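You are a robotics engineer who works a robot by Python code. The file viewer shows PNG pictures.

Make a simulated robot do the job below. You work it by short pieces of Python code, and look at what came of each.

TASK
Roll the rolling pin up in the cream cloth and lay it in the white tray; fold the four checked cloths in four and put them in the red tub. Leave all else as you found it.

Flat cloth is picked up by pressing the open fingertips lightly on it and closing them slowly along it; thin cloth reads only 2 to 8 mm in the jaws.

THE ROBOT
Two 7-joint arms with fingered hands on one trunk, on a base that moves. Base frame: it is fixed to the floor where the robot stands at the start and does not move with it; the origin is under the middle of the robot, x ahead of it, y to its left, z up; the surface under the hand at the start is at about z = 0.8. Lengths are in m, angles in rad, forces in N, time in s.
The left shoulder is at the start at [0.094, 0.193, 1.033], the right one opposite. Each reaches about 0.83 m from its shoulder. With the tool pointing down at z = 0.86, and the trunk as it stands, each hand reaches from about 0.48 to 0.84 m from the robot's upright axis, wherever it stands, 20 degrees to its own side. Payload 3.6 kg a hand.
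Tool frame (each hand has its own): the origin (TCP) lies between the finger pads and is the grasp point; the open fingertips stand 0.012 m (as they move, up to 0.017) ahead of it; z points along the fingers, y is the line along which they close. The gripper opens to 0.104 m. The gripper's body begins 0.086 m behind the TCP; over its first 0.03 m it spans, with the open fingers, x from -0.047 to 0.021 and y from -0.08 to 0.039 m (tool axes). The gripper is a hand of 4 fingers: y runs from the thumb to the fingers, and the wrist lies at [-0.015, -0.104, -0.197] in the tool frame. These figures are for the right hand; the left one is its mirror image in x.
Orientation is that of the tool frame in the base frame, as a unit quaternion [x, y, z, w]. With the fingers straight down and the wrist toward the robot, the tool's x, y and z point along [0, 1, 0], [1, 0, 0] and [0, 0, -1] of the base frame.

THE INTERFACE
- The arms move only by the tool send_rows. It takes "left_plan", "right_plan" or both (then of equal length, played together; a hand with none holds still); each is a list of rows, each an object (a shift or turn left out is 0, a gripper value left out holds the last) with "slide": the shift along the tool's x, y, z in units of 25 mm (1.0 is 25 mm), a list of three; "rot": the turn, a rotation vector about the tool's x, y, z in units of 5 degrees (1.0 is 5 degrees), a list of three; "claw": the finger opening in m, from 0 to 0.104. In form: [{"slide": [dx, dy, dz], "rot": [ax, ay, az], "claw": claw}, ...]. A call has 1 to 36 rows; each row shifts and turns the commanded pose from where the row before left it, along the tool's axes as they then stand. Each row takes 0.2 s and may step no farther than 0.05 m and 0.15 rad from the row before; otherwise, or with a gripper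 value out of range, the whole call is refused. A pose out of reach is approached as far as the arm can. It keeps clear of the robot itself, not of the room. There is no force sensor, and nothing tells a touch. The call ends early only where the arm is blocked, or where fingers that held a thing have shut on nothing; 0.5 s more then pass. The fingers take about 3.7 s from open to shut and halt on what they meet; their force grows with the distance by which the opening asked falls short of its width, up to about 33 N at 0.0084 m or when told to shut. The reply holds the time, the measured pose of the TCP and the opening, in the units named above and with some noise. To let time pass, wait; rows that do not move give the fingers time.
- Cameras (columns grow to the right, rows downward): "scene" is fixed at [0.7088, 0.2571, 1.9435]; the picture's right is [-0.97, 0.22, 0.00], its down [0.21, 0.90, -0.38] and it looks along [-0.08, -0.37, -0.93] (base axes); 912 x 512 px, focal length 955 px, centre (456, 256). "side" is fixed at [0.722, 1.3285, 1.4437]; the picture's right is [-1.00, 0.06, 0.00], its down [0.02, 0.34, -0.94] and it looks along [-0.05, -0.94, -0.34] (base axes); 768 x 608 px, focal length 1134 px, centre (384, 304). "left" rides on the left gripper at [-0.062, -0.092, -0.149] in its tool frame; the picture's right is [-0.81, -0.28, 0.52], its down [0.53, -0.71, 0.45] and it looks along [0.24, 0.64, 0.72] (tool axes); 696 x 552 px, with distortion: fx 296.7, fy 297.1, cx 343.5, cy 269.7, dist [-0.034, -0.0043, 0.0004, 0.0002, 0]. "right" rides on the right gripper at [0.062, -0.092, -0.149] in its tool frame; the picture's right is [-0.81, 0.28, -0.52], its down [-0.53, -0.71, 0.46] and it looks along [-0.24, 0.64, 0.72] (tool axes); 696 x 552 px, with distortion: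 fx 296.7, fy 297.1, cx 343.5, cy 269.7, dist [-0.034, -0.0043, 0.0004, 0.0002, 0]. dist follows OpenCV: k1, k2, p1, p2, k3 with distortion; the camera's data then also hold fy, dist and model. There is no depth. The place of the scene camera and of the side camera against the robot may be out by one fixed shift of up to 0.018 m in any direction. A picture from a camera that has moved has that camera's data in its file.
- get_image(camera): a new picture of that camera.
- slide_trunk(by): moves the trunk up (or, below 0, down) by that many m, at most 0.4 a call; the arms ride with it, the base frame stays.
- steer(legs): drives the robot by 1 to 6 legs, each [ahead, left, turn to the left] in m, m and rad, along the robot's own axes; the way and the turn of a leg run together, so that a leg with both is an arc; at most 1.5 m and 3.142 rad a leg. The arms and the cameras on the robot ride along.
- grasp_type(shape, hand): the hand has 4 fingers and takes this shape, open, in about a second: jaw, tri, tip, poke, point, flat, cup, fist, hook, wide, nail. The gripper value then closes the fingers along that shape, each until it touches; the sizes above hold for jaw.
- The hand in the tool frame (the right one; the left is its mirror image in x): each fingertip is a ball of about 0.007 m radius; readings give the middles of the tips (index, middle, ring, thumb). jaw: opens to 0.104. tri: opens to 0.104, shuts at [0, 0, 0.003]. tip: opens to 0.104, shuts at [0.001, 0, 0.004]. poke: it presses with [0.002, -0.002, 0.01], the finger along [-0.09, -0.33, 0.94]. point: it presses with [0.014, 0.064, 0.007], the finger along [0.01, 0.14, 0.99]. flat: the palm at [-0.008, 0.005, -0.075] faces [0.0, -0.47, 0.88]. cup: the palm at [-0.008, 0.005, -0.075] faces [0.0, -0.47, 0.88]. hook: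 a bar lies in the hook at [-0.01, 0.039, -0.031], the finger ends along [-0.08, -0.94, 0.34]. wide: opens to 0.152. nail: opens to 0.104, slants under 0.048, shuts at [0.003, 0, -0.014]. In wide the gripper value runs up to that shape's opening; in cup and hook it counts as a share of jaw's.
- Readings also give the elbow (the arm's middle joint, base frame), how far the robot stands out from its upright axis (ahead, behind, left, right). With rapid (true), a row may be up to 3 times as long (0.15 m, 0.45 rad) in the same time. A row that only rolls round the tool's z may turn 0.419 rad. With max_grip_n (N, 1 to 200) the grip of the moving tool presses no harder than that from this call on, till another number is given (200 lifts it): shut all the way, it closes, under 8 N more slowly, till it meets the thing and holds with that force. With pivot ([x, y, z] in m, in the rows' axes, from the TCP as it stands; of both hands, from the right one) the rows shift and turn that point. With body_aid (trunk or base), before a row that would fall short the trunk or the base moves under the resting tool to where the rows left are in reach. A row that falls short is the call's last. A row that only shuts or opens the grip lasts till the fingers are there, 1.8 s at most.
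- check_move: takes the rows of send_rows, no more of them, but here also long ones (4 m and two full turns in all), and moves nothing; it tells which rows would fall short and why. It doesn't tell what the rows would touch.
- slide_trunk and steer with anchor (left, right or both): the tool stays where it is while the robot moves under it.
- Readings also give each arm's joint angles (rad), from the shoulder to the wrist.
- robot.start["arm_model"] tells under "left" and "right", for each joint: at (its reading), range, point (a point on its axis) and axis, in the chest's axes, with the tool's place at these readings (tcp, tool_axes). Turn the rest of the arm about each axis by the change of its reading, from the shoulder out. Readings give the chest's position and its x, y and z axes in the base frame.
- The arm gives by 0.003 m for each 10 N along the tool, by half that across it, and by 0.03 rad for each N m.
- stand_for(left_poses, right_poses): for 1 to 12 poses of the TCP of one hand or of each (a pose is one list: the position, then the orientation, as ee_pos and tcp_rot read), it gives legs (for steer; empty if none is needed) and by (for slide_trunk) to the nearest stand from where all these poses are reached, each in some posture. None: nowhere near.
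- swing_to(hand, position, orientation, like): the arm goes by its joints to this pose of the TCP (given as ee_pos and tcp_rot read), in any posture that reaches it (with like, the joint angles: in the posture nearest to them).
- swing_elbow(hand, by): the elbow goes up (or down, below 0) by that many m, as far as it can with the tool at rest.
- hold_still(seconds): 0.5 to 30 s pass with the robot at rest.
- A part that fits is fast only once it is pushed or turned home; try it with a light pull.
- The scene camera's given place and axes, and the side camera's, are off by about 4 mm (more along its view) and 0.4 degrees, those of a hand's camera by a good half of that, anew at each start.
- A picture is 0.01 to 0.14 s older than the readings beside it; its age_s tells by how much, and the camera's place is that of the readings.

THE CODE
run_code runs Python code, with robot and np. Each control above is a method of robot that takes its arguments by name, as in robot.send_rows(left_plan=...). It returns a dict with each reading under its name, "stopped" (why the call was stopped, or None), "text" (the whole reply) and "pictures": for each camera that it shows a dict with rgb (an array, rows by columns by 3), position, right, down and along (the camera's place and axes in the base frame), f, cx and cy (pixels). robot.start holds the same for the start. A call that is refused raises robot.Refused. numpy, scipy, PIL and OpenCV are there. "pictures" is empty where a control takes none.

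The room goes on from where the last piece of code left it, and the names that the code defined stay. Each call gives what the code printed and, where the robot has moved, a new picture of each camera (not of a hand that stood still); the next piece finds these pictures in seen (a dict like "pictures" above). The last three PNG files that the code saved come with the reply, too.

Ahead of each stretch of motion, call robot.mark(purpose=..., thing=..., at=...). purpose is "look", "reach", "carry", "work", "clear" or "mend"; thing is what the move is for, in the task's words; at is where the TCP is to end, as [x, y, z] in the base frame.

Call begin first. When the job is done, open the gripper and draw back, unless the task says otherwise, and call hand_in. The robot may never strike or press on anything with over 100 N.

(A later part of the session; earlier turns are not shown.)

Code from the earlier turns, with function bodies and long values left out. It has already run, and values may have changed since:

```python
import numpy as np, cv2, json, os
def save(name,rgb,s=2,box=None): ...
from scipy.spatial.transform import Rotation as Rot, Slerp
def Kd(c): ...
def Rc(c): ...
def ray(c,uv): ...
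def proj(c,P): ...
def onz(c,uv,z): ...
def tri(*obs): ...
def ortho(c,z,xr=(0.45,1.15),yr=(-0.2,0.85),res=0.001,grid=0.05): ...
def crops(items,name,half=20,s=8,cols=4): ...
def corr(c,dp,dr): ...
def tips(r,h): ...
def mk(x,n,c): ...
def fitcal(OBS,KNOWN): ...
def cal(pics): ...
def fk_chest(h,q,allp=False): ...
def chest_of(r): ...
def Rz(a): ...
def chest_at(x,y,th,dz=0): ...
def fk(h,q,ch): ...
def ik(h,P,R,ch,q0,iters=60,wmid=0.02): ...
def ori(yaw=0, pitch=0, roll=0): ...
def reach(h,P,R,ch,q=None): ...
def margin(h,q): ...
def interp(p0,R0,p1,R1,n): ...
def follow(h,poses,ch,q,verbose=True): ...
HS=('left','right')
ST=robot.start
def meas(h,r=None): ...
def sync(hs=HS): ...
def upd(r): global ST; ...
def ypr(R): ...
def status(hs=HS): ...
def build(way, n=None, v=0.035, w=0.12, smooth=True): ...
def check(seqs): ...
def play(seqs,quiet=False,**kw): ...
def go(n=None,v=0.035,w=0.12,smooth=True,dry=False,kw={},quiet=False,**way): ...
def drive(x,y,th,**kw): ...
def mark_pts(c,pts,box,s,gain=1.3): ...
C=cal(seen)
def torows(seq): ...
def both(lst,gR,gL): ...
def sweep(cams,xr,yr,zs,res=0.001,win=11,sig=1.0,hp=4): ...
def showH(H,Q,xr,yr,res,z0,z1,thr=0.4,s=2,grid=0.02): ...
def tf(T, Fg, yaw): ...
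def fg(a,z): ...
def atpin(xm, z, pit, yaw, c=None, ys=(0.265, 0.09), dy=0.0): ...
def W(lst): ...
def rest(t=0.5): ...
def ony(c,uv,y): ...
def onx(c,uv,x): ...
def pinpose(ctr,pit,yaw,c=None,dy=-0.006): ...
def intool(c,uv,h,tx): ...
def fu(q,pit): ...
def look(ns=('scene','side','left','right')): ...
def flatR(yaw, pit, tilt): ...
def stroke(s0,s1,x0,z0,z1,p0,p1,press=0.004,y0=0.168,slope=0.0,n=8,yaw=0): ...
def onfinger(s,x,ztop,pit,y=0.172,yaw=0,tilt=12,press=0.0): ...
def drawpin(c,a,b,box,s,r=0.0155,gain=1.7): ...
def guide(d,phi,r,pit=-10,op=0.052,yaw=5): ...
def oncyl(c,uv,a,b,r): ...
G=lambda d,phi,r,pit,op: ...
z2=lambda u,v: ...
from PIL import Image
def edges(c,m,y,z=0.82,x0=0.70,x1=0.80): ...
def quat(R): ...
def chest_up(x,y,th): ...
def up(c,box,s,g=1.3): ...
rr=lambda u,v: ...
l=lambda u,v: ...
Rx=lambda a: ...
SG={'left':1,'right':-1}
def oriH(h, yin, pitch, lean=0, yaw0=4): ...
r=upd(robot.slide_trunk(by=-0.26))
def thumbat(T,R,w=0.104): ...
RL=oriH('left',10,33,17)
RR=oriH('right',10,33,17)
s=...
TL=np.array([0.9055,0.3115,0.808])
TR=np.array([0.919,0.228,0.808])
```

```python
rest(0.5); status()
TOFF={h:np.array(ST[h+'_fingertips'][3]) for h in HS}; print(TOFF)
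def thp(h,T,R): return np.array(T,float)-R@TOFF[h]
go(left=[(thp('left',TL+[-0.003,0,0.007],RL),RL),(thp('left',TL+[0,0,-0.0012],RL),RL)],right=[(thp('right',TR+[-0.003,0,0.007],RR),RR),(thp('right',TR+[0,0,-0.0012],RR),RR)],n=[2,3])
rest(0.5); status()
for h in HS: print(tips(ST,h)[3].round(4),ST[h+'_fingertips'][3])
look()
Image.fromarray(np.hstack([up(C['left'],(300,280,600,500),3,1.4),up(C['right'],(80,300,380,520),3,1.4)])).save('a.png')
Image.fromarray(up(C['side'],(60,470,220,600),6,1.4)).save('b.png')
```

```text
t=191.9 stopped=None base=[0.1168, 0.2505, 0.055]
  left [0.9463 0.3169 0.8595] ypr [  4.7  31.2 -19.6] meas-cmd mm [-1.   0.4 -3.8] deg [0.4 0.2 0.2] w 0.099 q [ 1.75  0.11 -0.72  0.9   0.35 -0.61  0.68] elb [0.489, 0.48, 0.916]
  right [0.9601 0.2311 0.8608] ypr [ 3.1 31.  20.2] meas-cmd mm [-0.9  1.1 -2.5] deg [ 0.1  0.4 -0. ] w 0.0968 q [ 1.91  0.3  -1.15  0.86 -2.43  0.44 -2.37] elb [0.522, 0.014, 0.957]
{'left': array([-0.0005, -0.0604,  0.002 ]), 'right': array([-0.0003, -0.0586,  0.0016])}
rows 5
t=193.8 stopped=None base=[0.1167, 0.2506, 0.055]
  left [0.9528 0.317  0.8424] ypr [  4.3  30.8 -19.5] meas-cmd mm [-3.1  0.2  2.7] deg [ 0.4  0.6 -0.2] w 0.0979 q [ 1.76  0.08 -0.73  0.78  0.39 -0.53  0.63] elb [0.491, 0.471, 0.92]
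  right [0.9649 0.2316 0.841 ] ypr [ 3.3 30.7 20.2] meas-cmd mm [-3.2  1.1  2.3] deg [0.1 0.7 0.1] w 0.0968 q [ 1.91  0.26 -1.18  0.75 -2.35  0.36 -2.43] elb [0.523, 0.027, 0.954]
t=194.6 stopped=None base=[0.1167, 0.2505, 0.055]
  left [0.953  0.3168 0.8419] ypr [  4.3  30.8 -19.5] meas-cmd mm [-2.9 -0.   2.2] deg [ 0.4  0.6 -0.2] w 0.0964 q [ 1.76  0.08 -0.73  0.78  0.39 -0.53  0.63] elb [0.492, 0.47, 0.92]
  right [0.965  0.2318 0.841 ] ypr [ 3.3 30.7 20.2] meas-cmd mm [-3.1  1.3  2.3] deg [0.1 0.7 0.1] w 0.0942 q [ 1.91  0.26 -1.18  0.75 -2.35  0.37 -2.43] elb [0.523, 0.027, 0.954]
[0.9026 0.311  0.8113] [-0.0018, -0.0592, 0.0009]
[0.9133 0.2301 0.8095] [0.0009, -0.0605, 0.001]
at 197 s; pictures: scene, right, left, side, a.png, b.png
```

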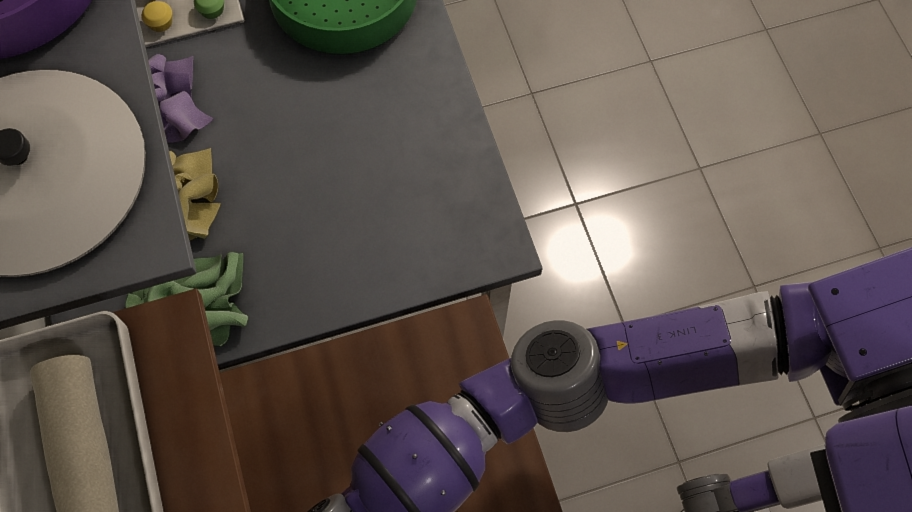

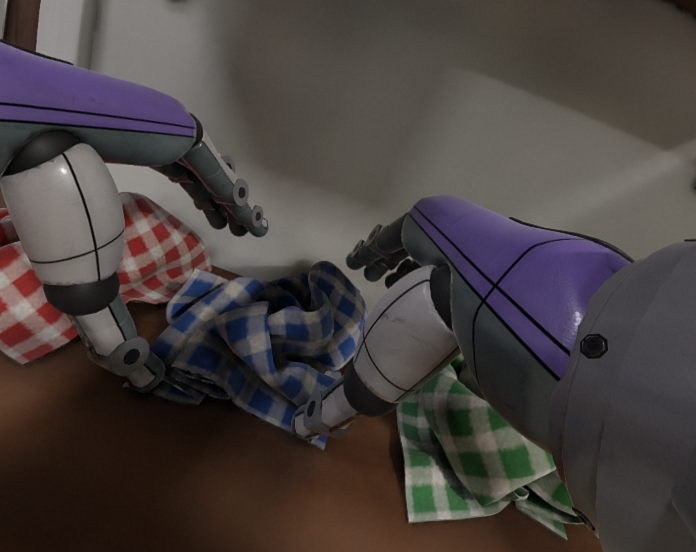

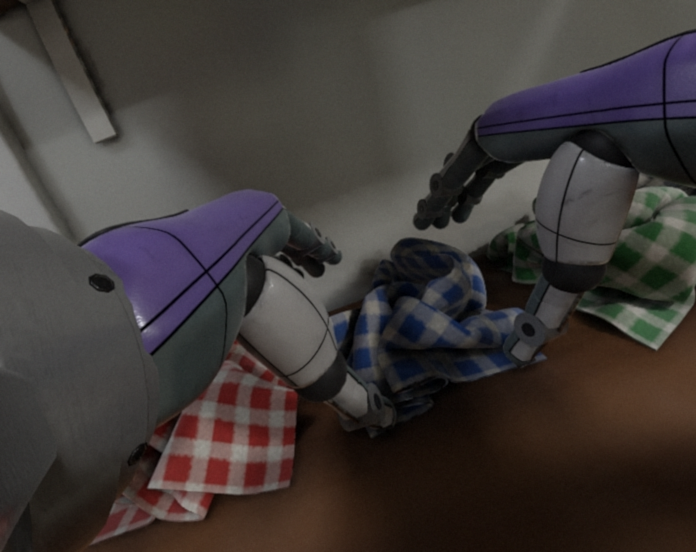

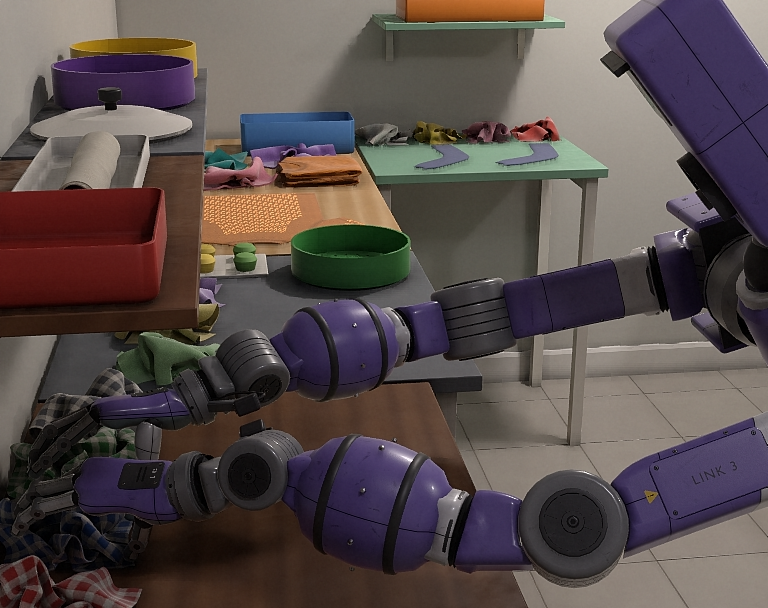

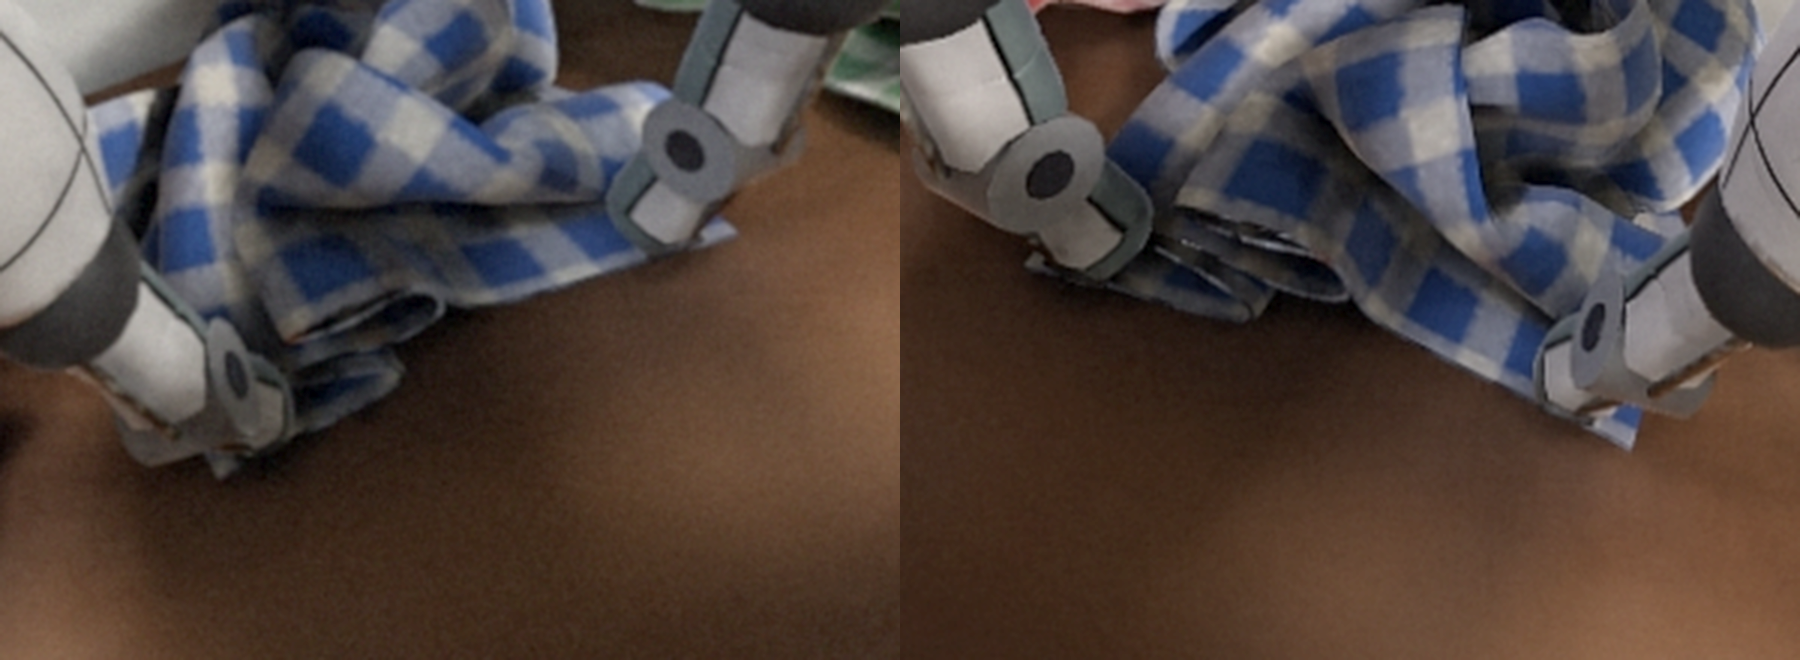

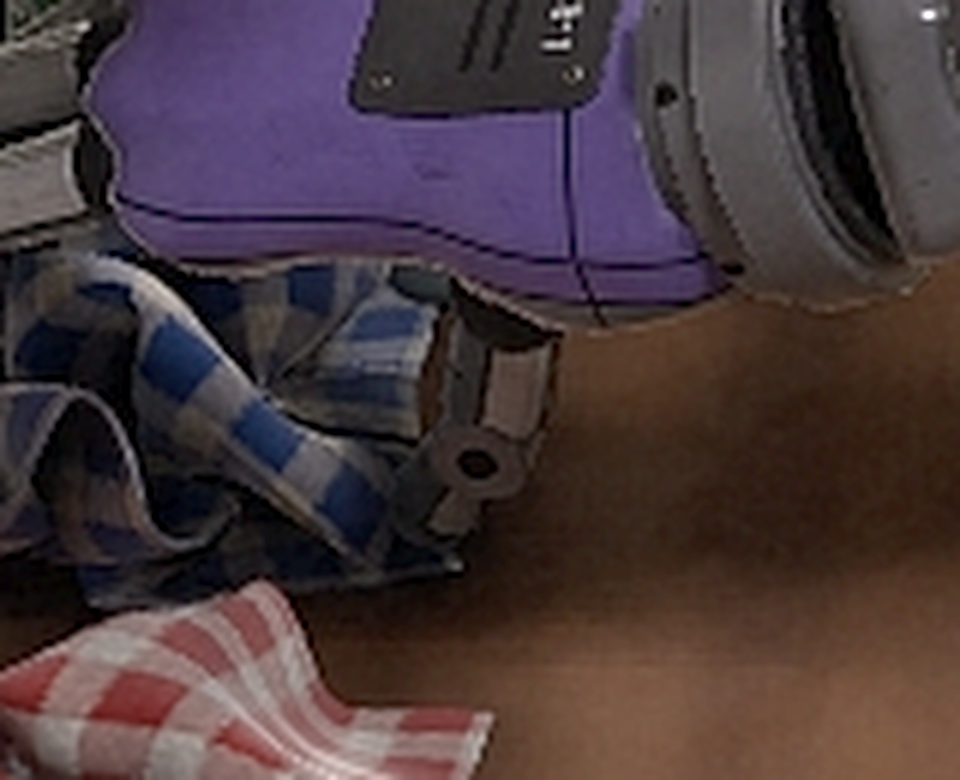

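```python
robot.mark(purpose='work',thing='blue checked cloth',at=[0.66,0.27,0.82])
TL1=TL+[-0.03,0.008,-0.0005];TR1=TR+[-0.035,-0.008,-0.0005]
go(left=[(thp('left',TL1,RL),RL)],right=[(thp('right',TR1,RR),RR)],n=[4])
for h in HS: print(tips(ST,h)[3].round(4),ST[h+'_fingertips'][3])
look()
Image.fromarray(np.hstack([up(C['left'],(300,280,600,500),3,1.4),up(C['right'],(80,300,380,520),3,1.4)])).save('a.png')
Image.fromarray(up(C['side'],(60,470,220,600),6,1.4)).save('b.png')
```

```text
rows 4
t=199.6 stopped=None base=[0.1167, 0.2505, 0.055]
  left [0.9249 0.325  0.8395] ypr [  4.6  31.2 -19.7] meas-cmd mm [-1.   0.2 -0.9] deg [0.2 0.2 0. ] w 0.0939 q [ 1.64  0.17 -0.7   1.06  0.3  -0.65  0.71] elb [0.473, 0.498, 0.887]
  right [0.9319 0.2238 0.8385] ypr [ 2.9 31.  20.3] meas-cmd mm [-1.2  1.3 -0.9] deg [ 0.2  0.4 -0.2] w 0.0915 q [ 1.8   0.4  -1.09  1.08 -2.61  0.5  -2.22] elb [0.506, -0.016, 0.928]
[0.8838 0.3195 0.8119] [-0.0013, -0.0497, 0.0028]
[0.8881 0.2236 0.8105] [0.0014, -0.0519, 0.0021]
at 202 s; pictures: scene, right, left, side, a.png, b.png
```

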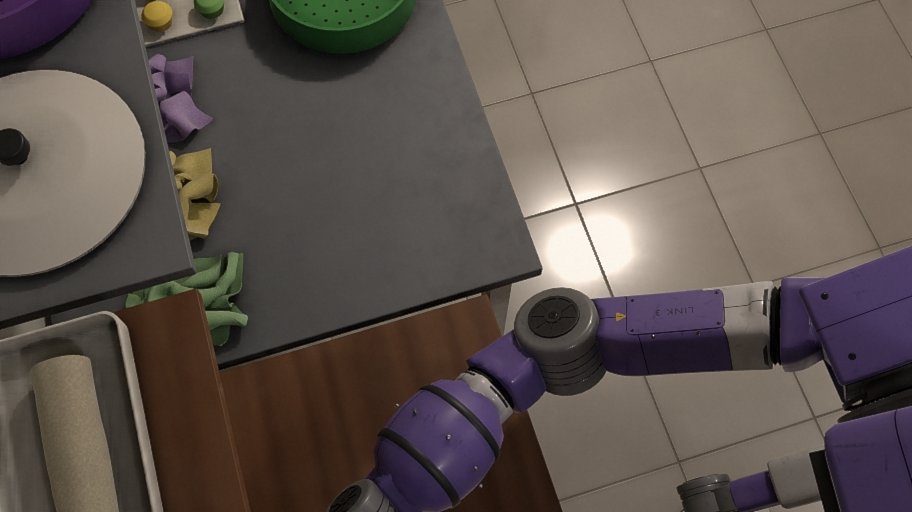

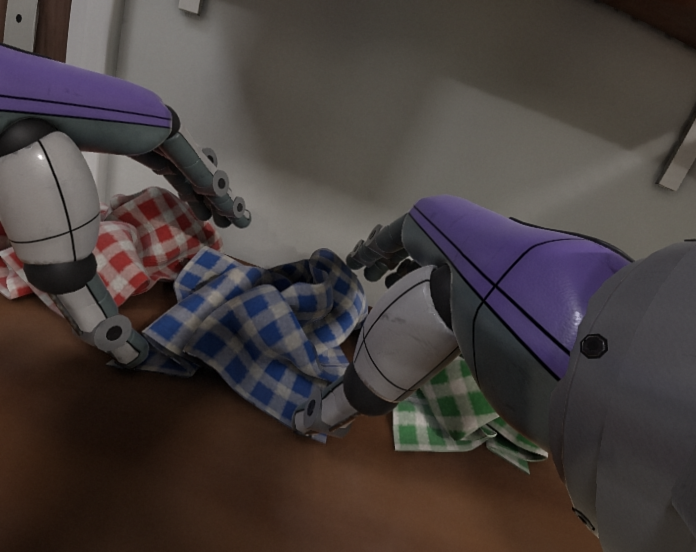

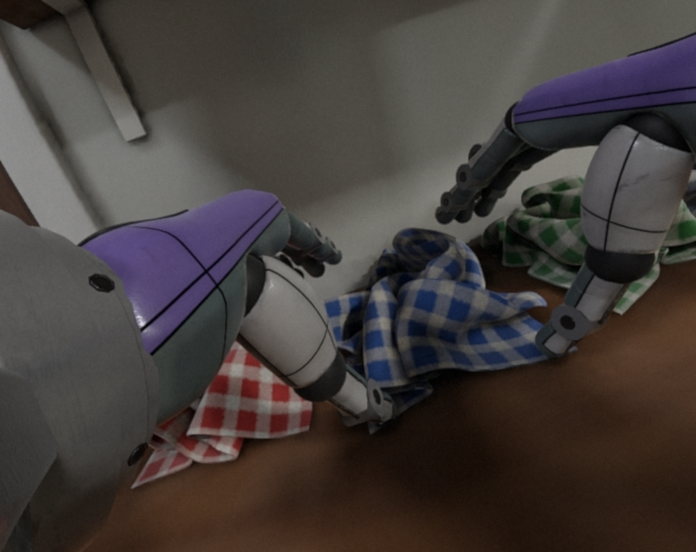

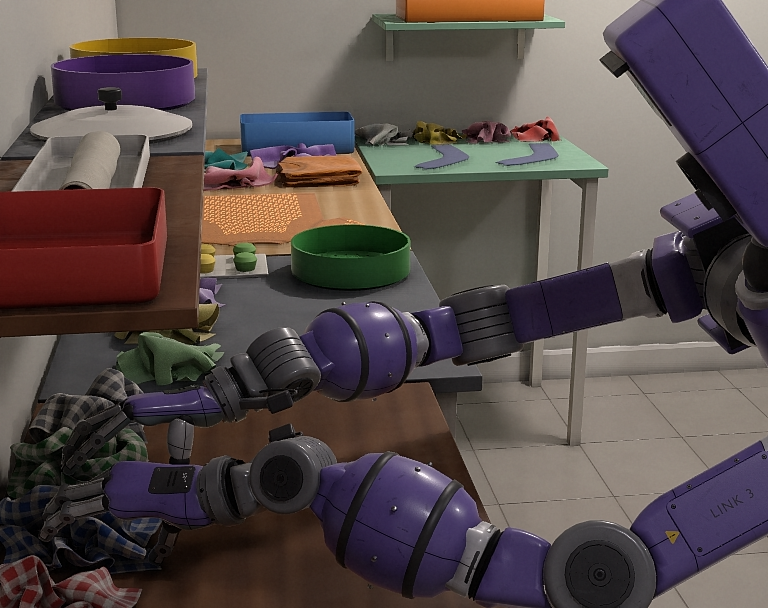

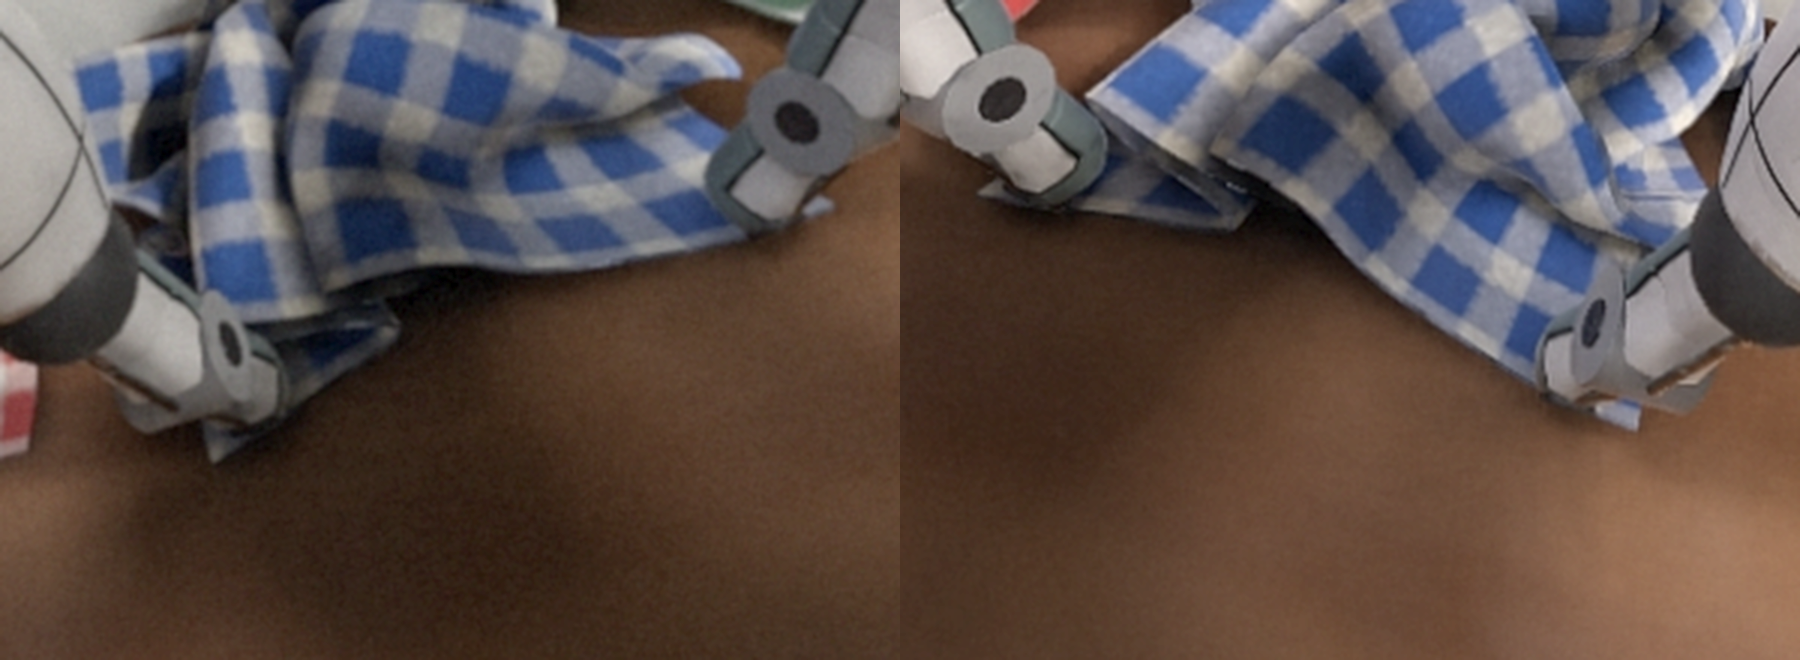

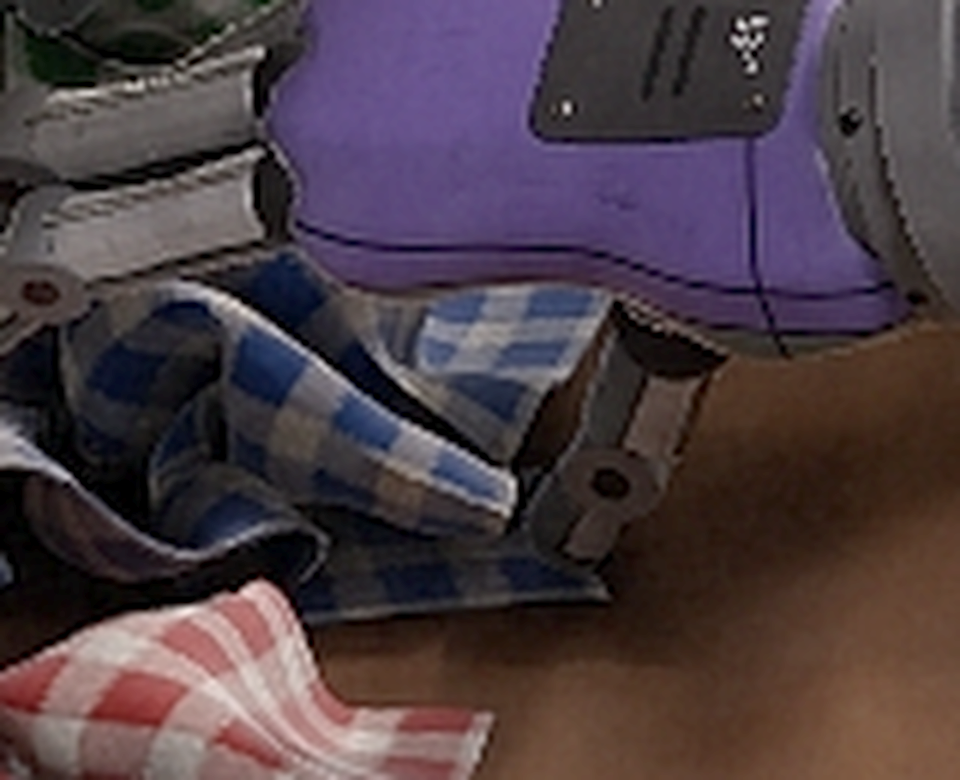

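```python
r=upd(robot.swing_elbow(hand='left',by=0.09)); status(['left'])
r=upd(robot.swing_elbow(hand='right',by=0.06)); status(['right'])
TL2=np.array([0.77,0.335,0.807]);TR2=np.array([0.775,0.185,0.807])
RL2=oriH('left',8,30,10);RR2=oriH('right',8,30,10)
s=go(left=[(thp('left',TL2,RL2),RL2)],right=[(thp('right',TR2,RR2),RR2)],n=[8],dry=True)
play(s)
for h in HS: print(tips(ST,h)[3].round(4),ST[h+'_fingertips'][3])
look()
Image.fromarray(np.hstack([up(C['left'],(250,160,696,500),2,1.4),up(C['right'],(0,160,446,500),2,1.4)])).save('a.png')
```

```text
t=205.8 stopped=None base=[0.1168, 0.2505, 0.055]
  left [0.9249 0.3255 0.8399] ypr [  4.7  31.1 -19.6] meas-cmd mm [-1.   0.7 -0.5] deg [0.3 0.3 0.1] w 0.0948 q [ 2.01  0.34 -1.53  1.06  0.38 -0.5   1.46] elb [0.494, 0.544, 0.976]
t=207.3 stopped=None base=[0.1167, 0.2505, 0.055]
  right [0.9314 0.2236 0.8386] ypr [ 2.9 31.  20.3] meas-cmd mm [-1.7  1.1 -0.8] deg [ 0.2  0.4 -0.2] w 0.0917 q [ 2.05  0.45 -1.61  1.08 -2.68  0.38 -1.7 ] elb [0.518, -0.028, 0.986]
rows 8 every row is in reach
left fingertips at the last pose, as now bent (base frame): [[0.873, 0.333, 0.862], [0.875, 0.35, 0.858], [0.875, 0.367, 0.859], [0.777, 0.336, 0.807]]
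right fingertips at the last pose, as now bent (base frame): [[0.874, 0.203, 0.862], [0.879, 0.187, 0.859], [0.881, 0.17, 0.859], [0.78, 0.188, 0.807]]
rows 8
t=210.1 stopped=None base=[0.1168, 0.2505, 0.055]
  left [0.8207 0.338  0.8379] ypr [  1.5  29.2 -11.1] meas-cmd mm [-0.9  0.6 -0.5] deg [ 0.3  0.4 -0.1] w 0.0946 q [ 1.99  0.6  -1.53  1.66  0.29 -0.91  1.5 ] elb [0.46, 0.615, 0.977]
  right [0.8236 0.1913 0.837 ] ypr [ 6.2 29.1 11.7] meas-cmd mm [-1.3  0.8 -0.3] deg [0.2 0.4 0. ] w 0.0906 q [ 2.02  0.75 -1.57  1.72 -2.83  0.78 -1.65] elb [0.476, -0.114, 0.987]
[0.7774 0.3355 0.811 ] [-0.0009, -0.051, 0.0026]
[0.7786 0.188  0.8102] [0.0012, -0.0524, 0.0018]
at 213 s; pictures: scene, right, left, side, a.png
```

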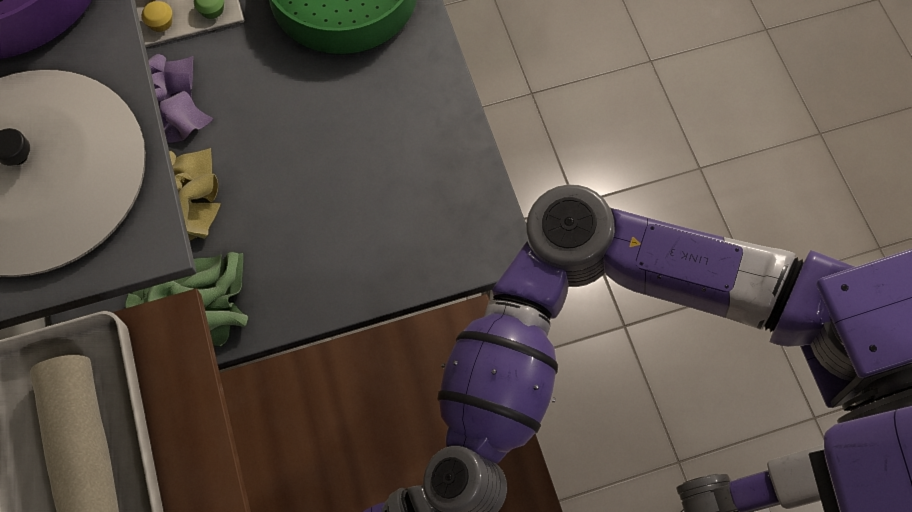

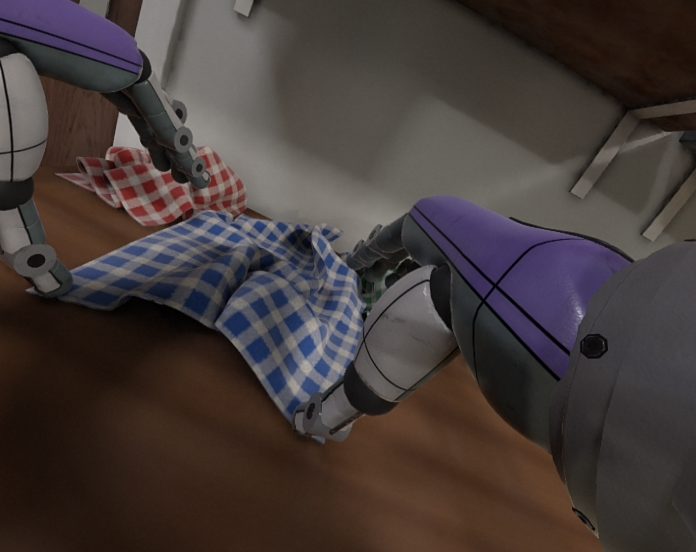

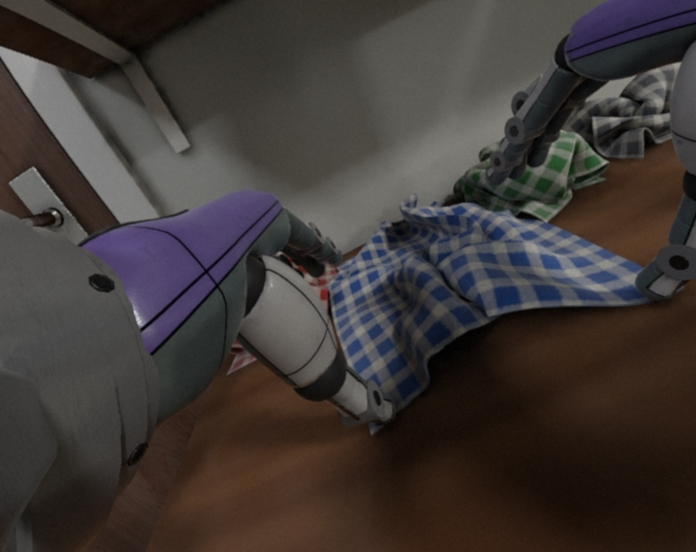

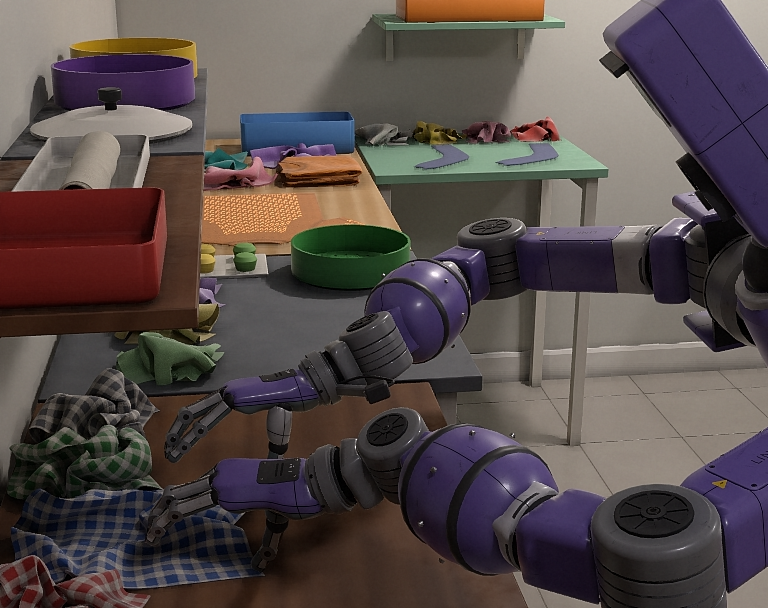

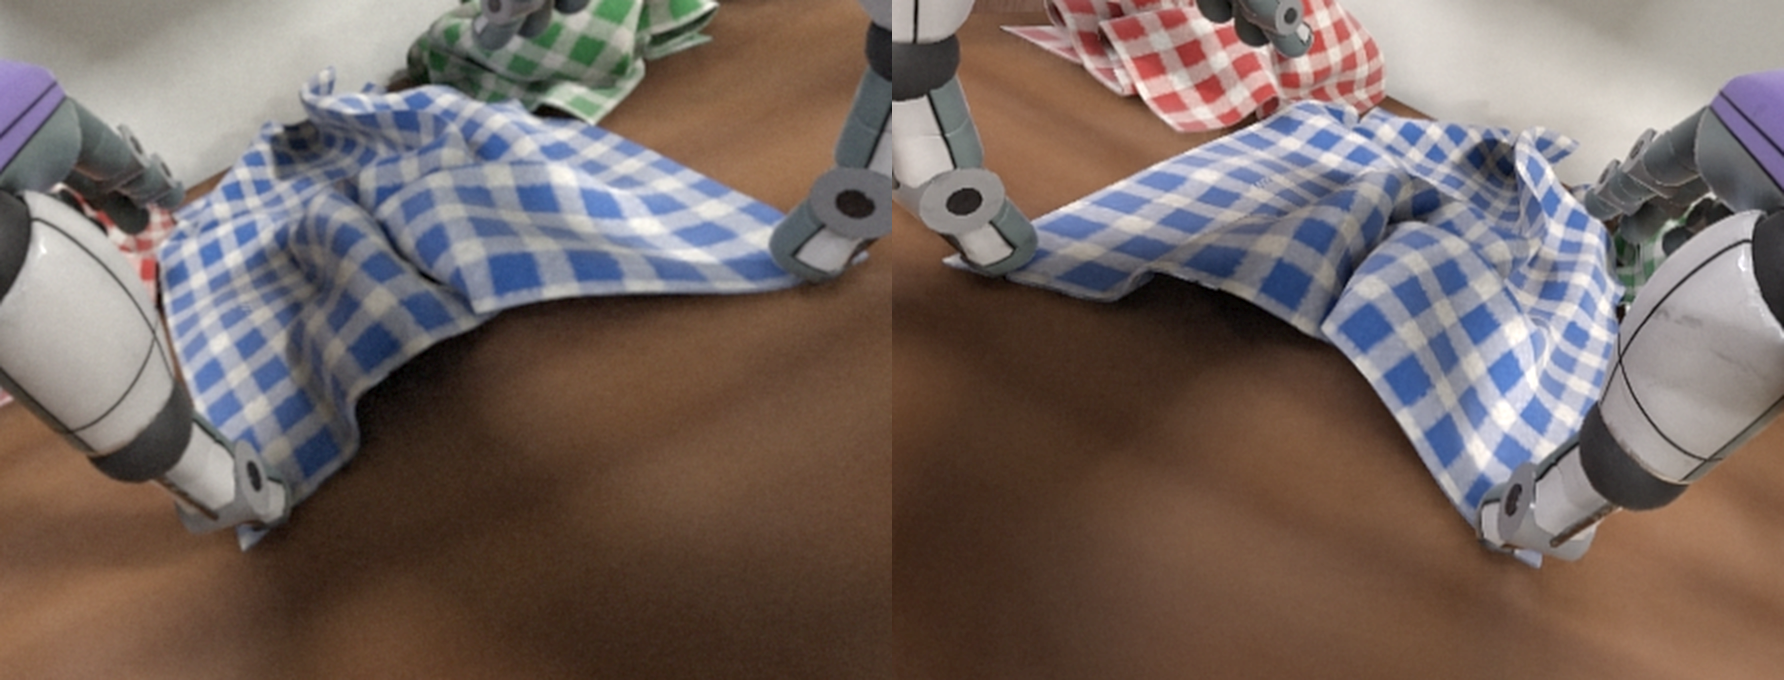

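```python
TL3=np.array([0.622,0.358,0.8075]);TR3=np.array([0.639,0.123,0.8075])
RL3=oriH('left',5,14,0);RR3=oriH('right',5,14,0)
def thpath(h,pts,n):
    # pts: list of (thumb point,R); dense rows with the thumb on straight lines
    out=[]
    for (a,Ra),(b,Rb),k in zip(pts[:-1],pts[1:],n):
        for i in range(1,k+1):
            t=i/k;R=Rot.from_rotvec(t*Rot.from_matrix(Rb@Ra.T).as_rotvec()).as_matrix()@Ra
            out.append((thp(h,np.array(a)*(1-t)+np.array(b)*t,R),R))
    return out
wl=thpath('left',[(TL2,RL2),(TL3,RL3)],[10]);wr=thpath('right',[(TR2,RR2),(TR3,RR3)],[10])
s=go(left=wl,right=wr,n=[1]*10,dry=True,smooth=False)
play(s)
for h in HS: print(tips(ST,h)[3].round(4),ST[h+'_fingertips'][3])
look()
Image.fromarray(np.hstack([ortho(C[n],0.802,(0.56,1.06),(0.04,0.44),0.0006,0.02) for n in ['left','right']])).save('a.png')
```

```text
rows 10 every row is in reach
left fingertips at the last pose, as now bent (base frame): [[0.737, 0.351, 0.832], [0.737, 0.368, 0.831], [0.738, 0.385, 0.835], [0.63, 0.359, 0.806]]
right fingertips at the last pose, as now bent (base frame): [[0.749, 0.147, 0.832], [0.753, 0.131, 0.832], [0.756, 0.114, 0.836], [0.644, 0.125, 0.807]]
rows 10
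t=217.6 stopped=None base=[0.1167, 0.2505, 0.055]
  left [0.6795 0.3581 0.8245] ypr [-1.2 13.5 -0. ] meas-cmd mm [-0.6  0.6  0.4] deg [-0.   0.5 -0.2] w 0.0939 q [ 2.09  0.73 -1.59  2.13  0.58 -1.36  1.44] elb [0.439, 0.65, 1.004]
  right [0.6935 0.1323 0.8237] ypr [ 9.2 13.6  0.3] meas-cmd mm [-1.2  0.2  0.5] deg [0.2 0.4 0.3] w 0.0926 q [ 2.18  0.99 -1.7   2.17 -2.52  1.12 -1.8 ] elb [0.431, -0.169, 1.025]
[0.6285 0.3583 0.8106] [-0.0009, -0.0528, 0.0016]
[0.6439 0.1235 0.8084] [-0.0008, -0.0526, 0.003]
at 220 s; pictures: scene, right, left, side, a.png
```

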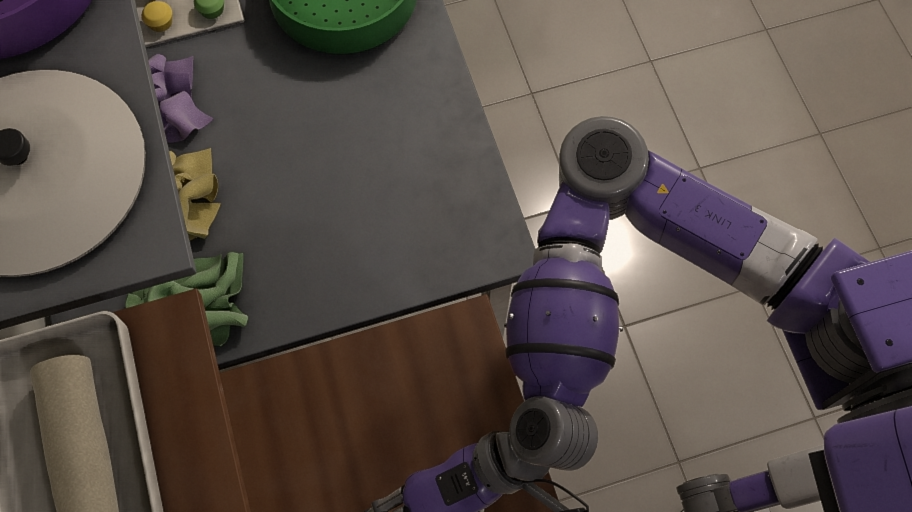

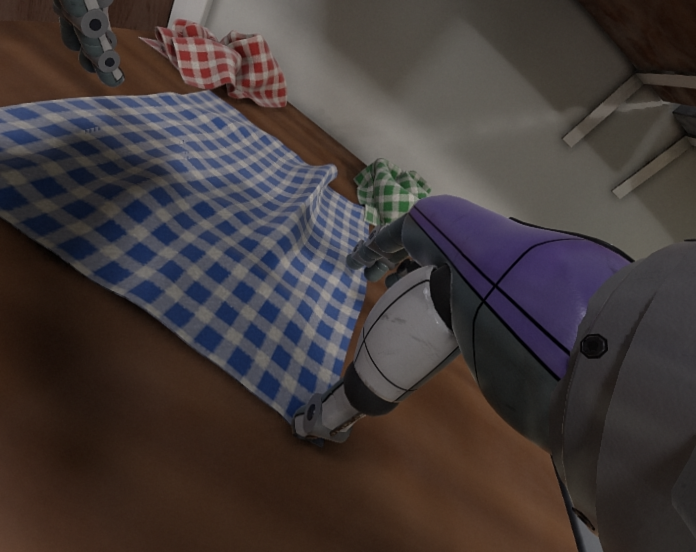

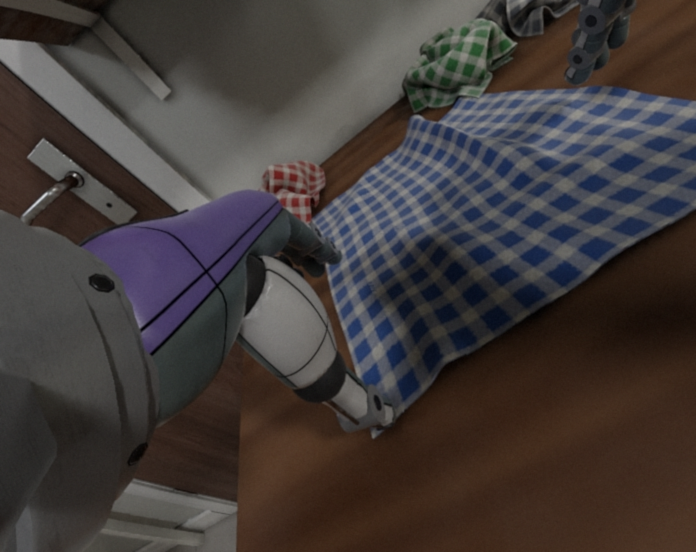

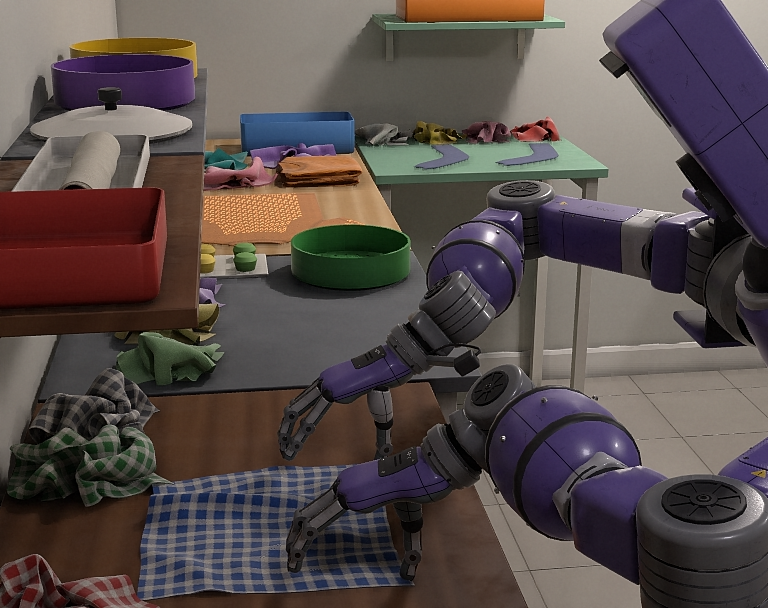

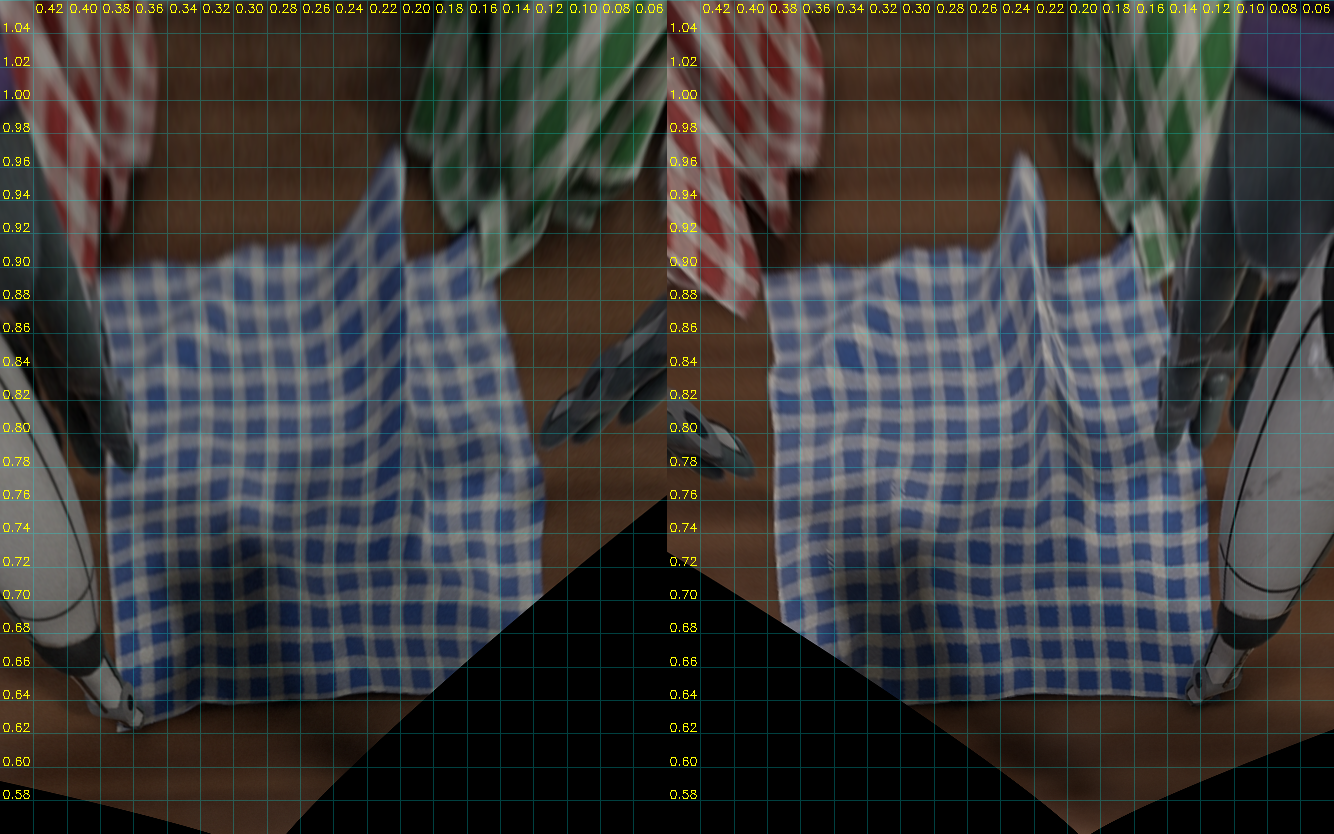

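```python
Image.fromarray(up(C['side'],(120,450,440,608),5,1.3)).save('a.png')
Image.fromarray(np.hstack([up(C['left'],(330,340,480,460),6,1.5),up(C['right'],(230,350,380,470),6,1.5)])).save('b.png')
Image.fromarray(ortho(C['side'],0.802,(0.58,0.96),(0.06,0.42),0.0004,0.02)).save('c.png')
print(onz(C['side'],(414,585),0.801),onz(C['side'],(139,597),0.801),onz(C['left'],(372,437),0.801),onz(C['right'],(325,444),0.801))
```

```text
[0.6224 0.3703 0.801 ] [0.8936 0.375  0.801 ] [0.6222 0.3703 0.801 ] [0.6426 0.1068 0.801 ]
at 220 s; pictures: a.png, b.png, c.png
```

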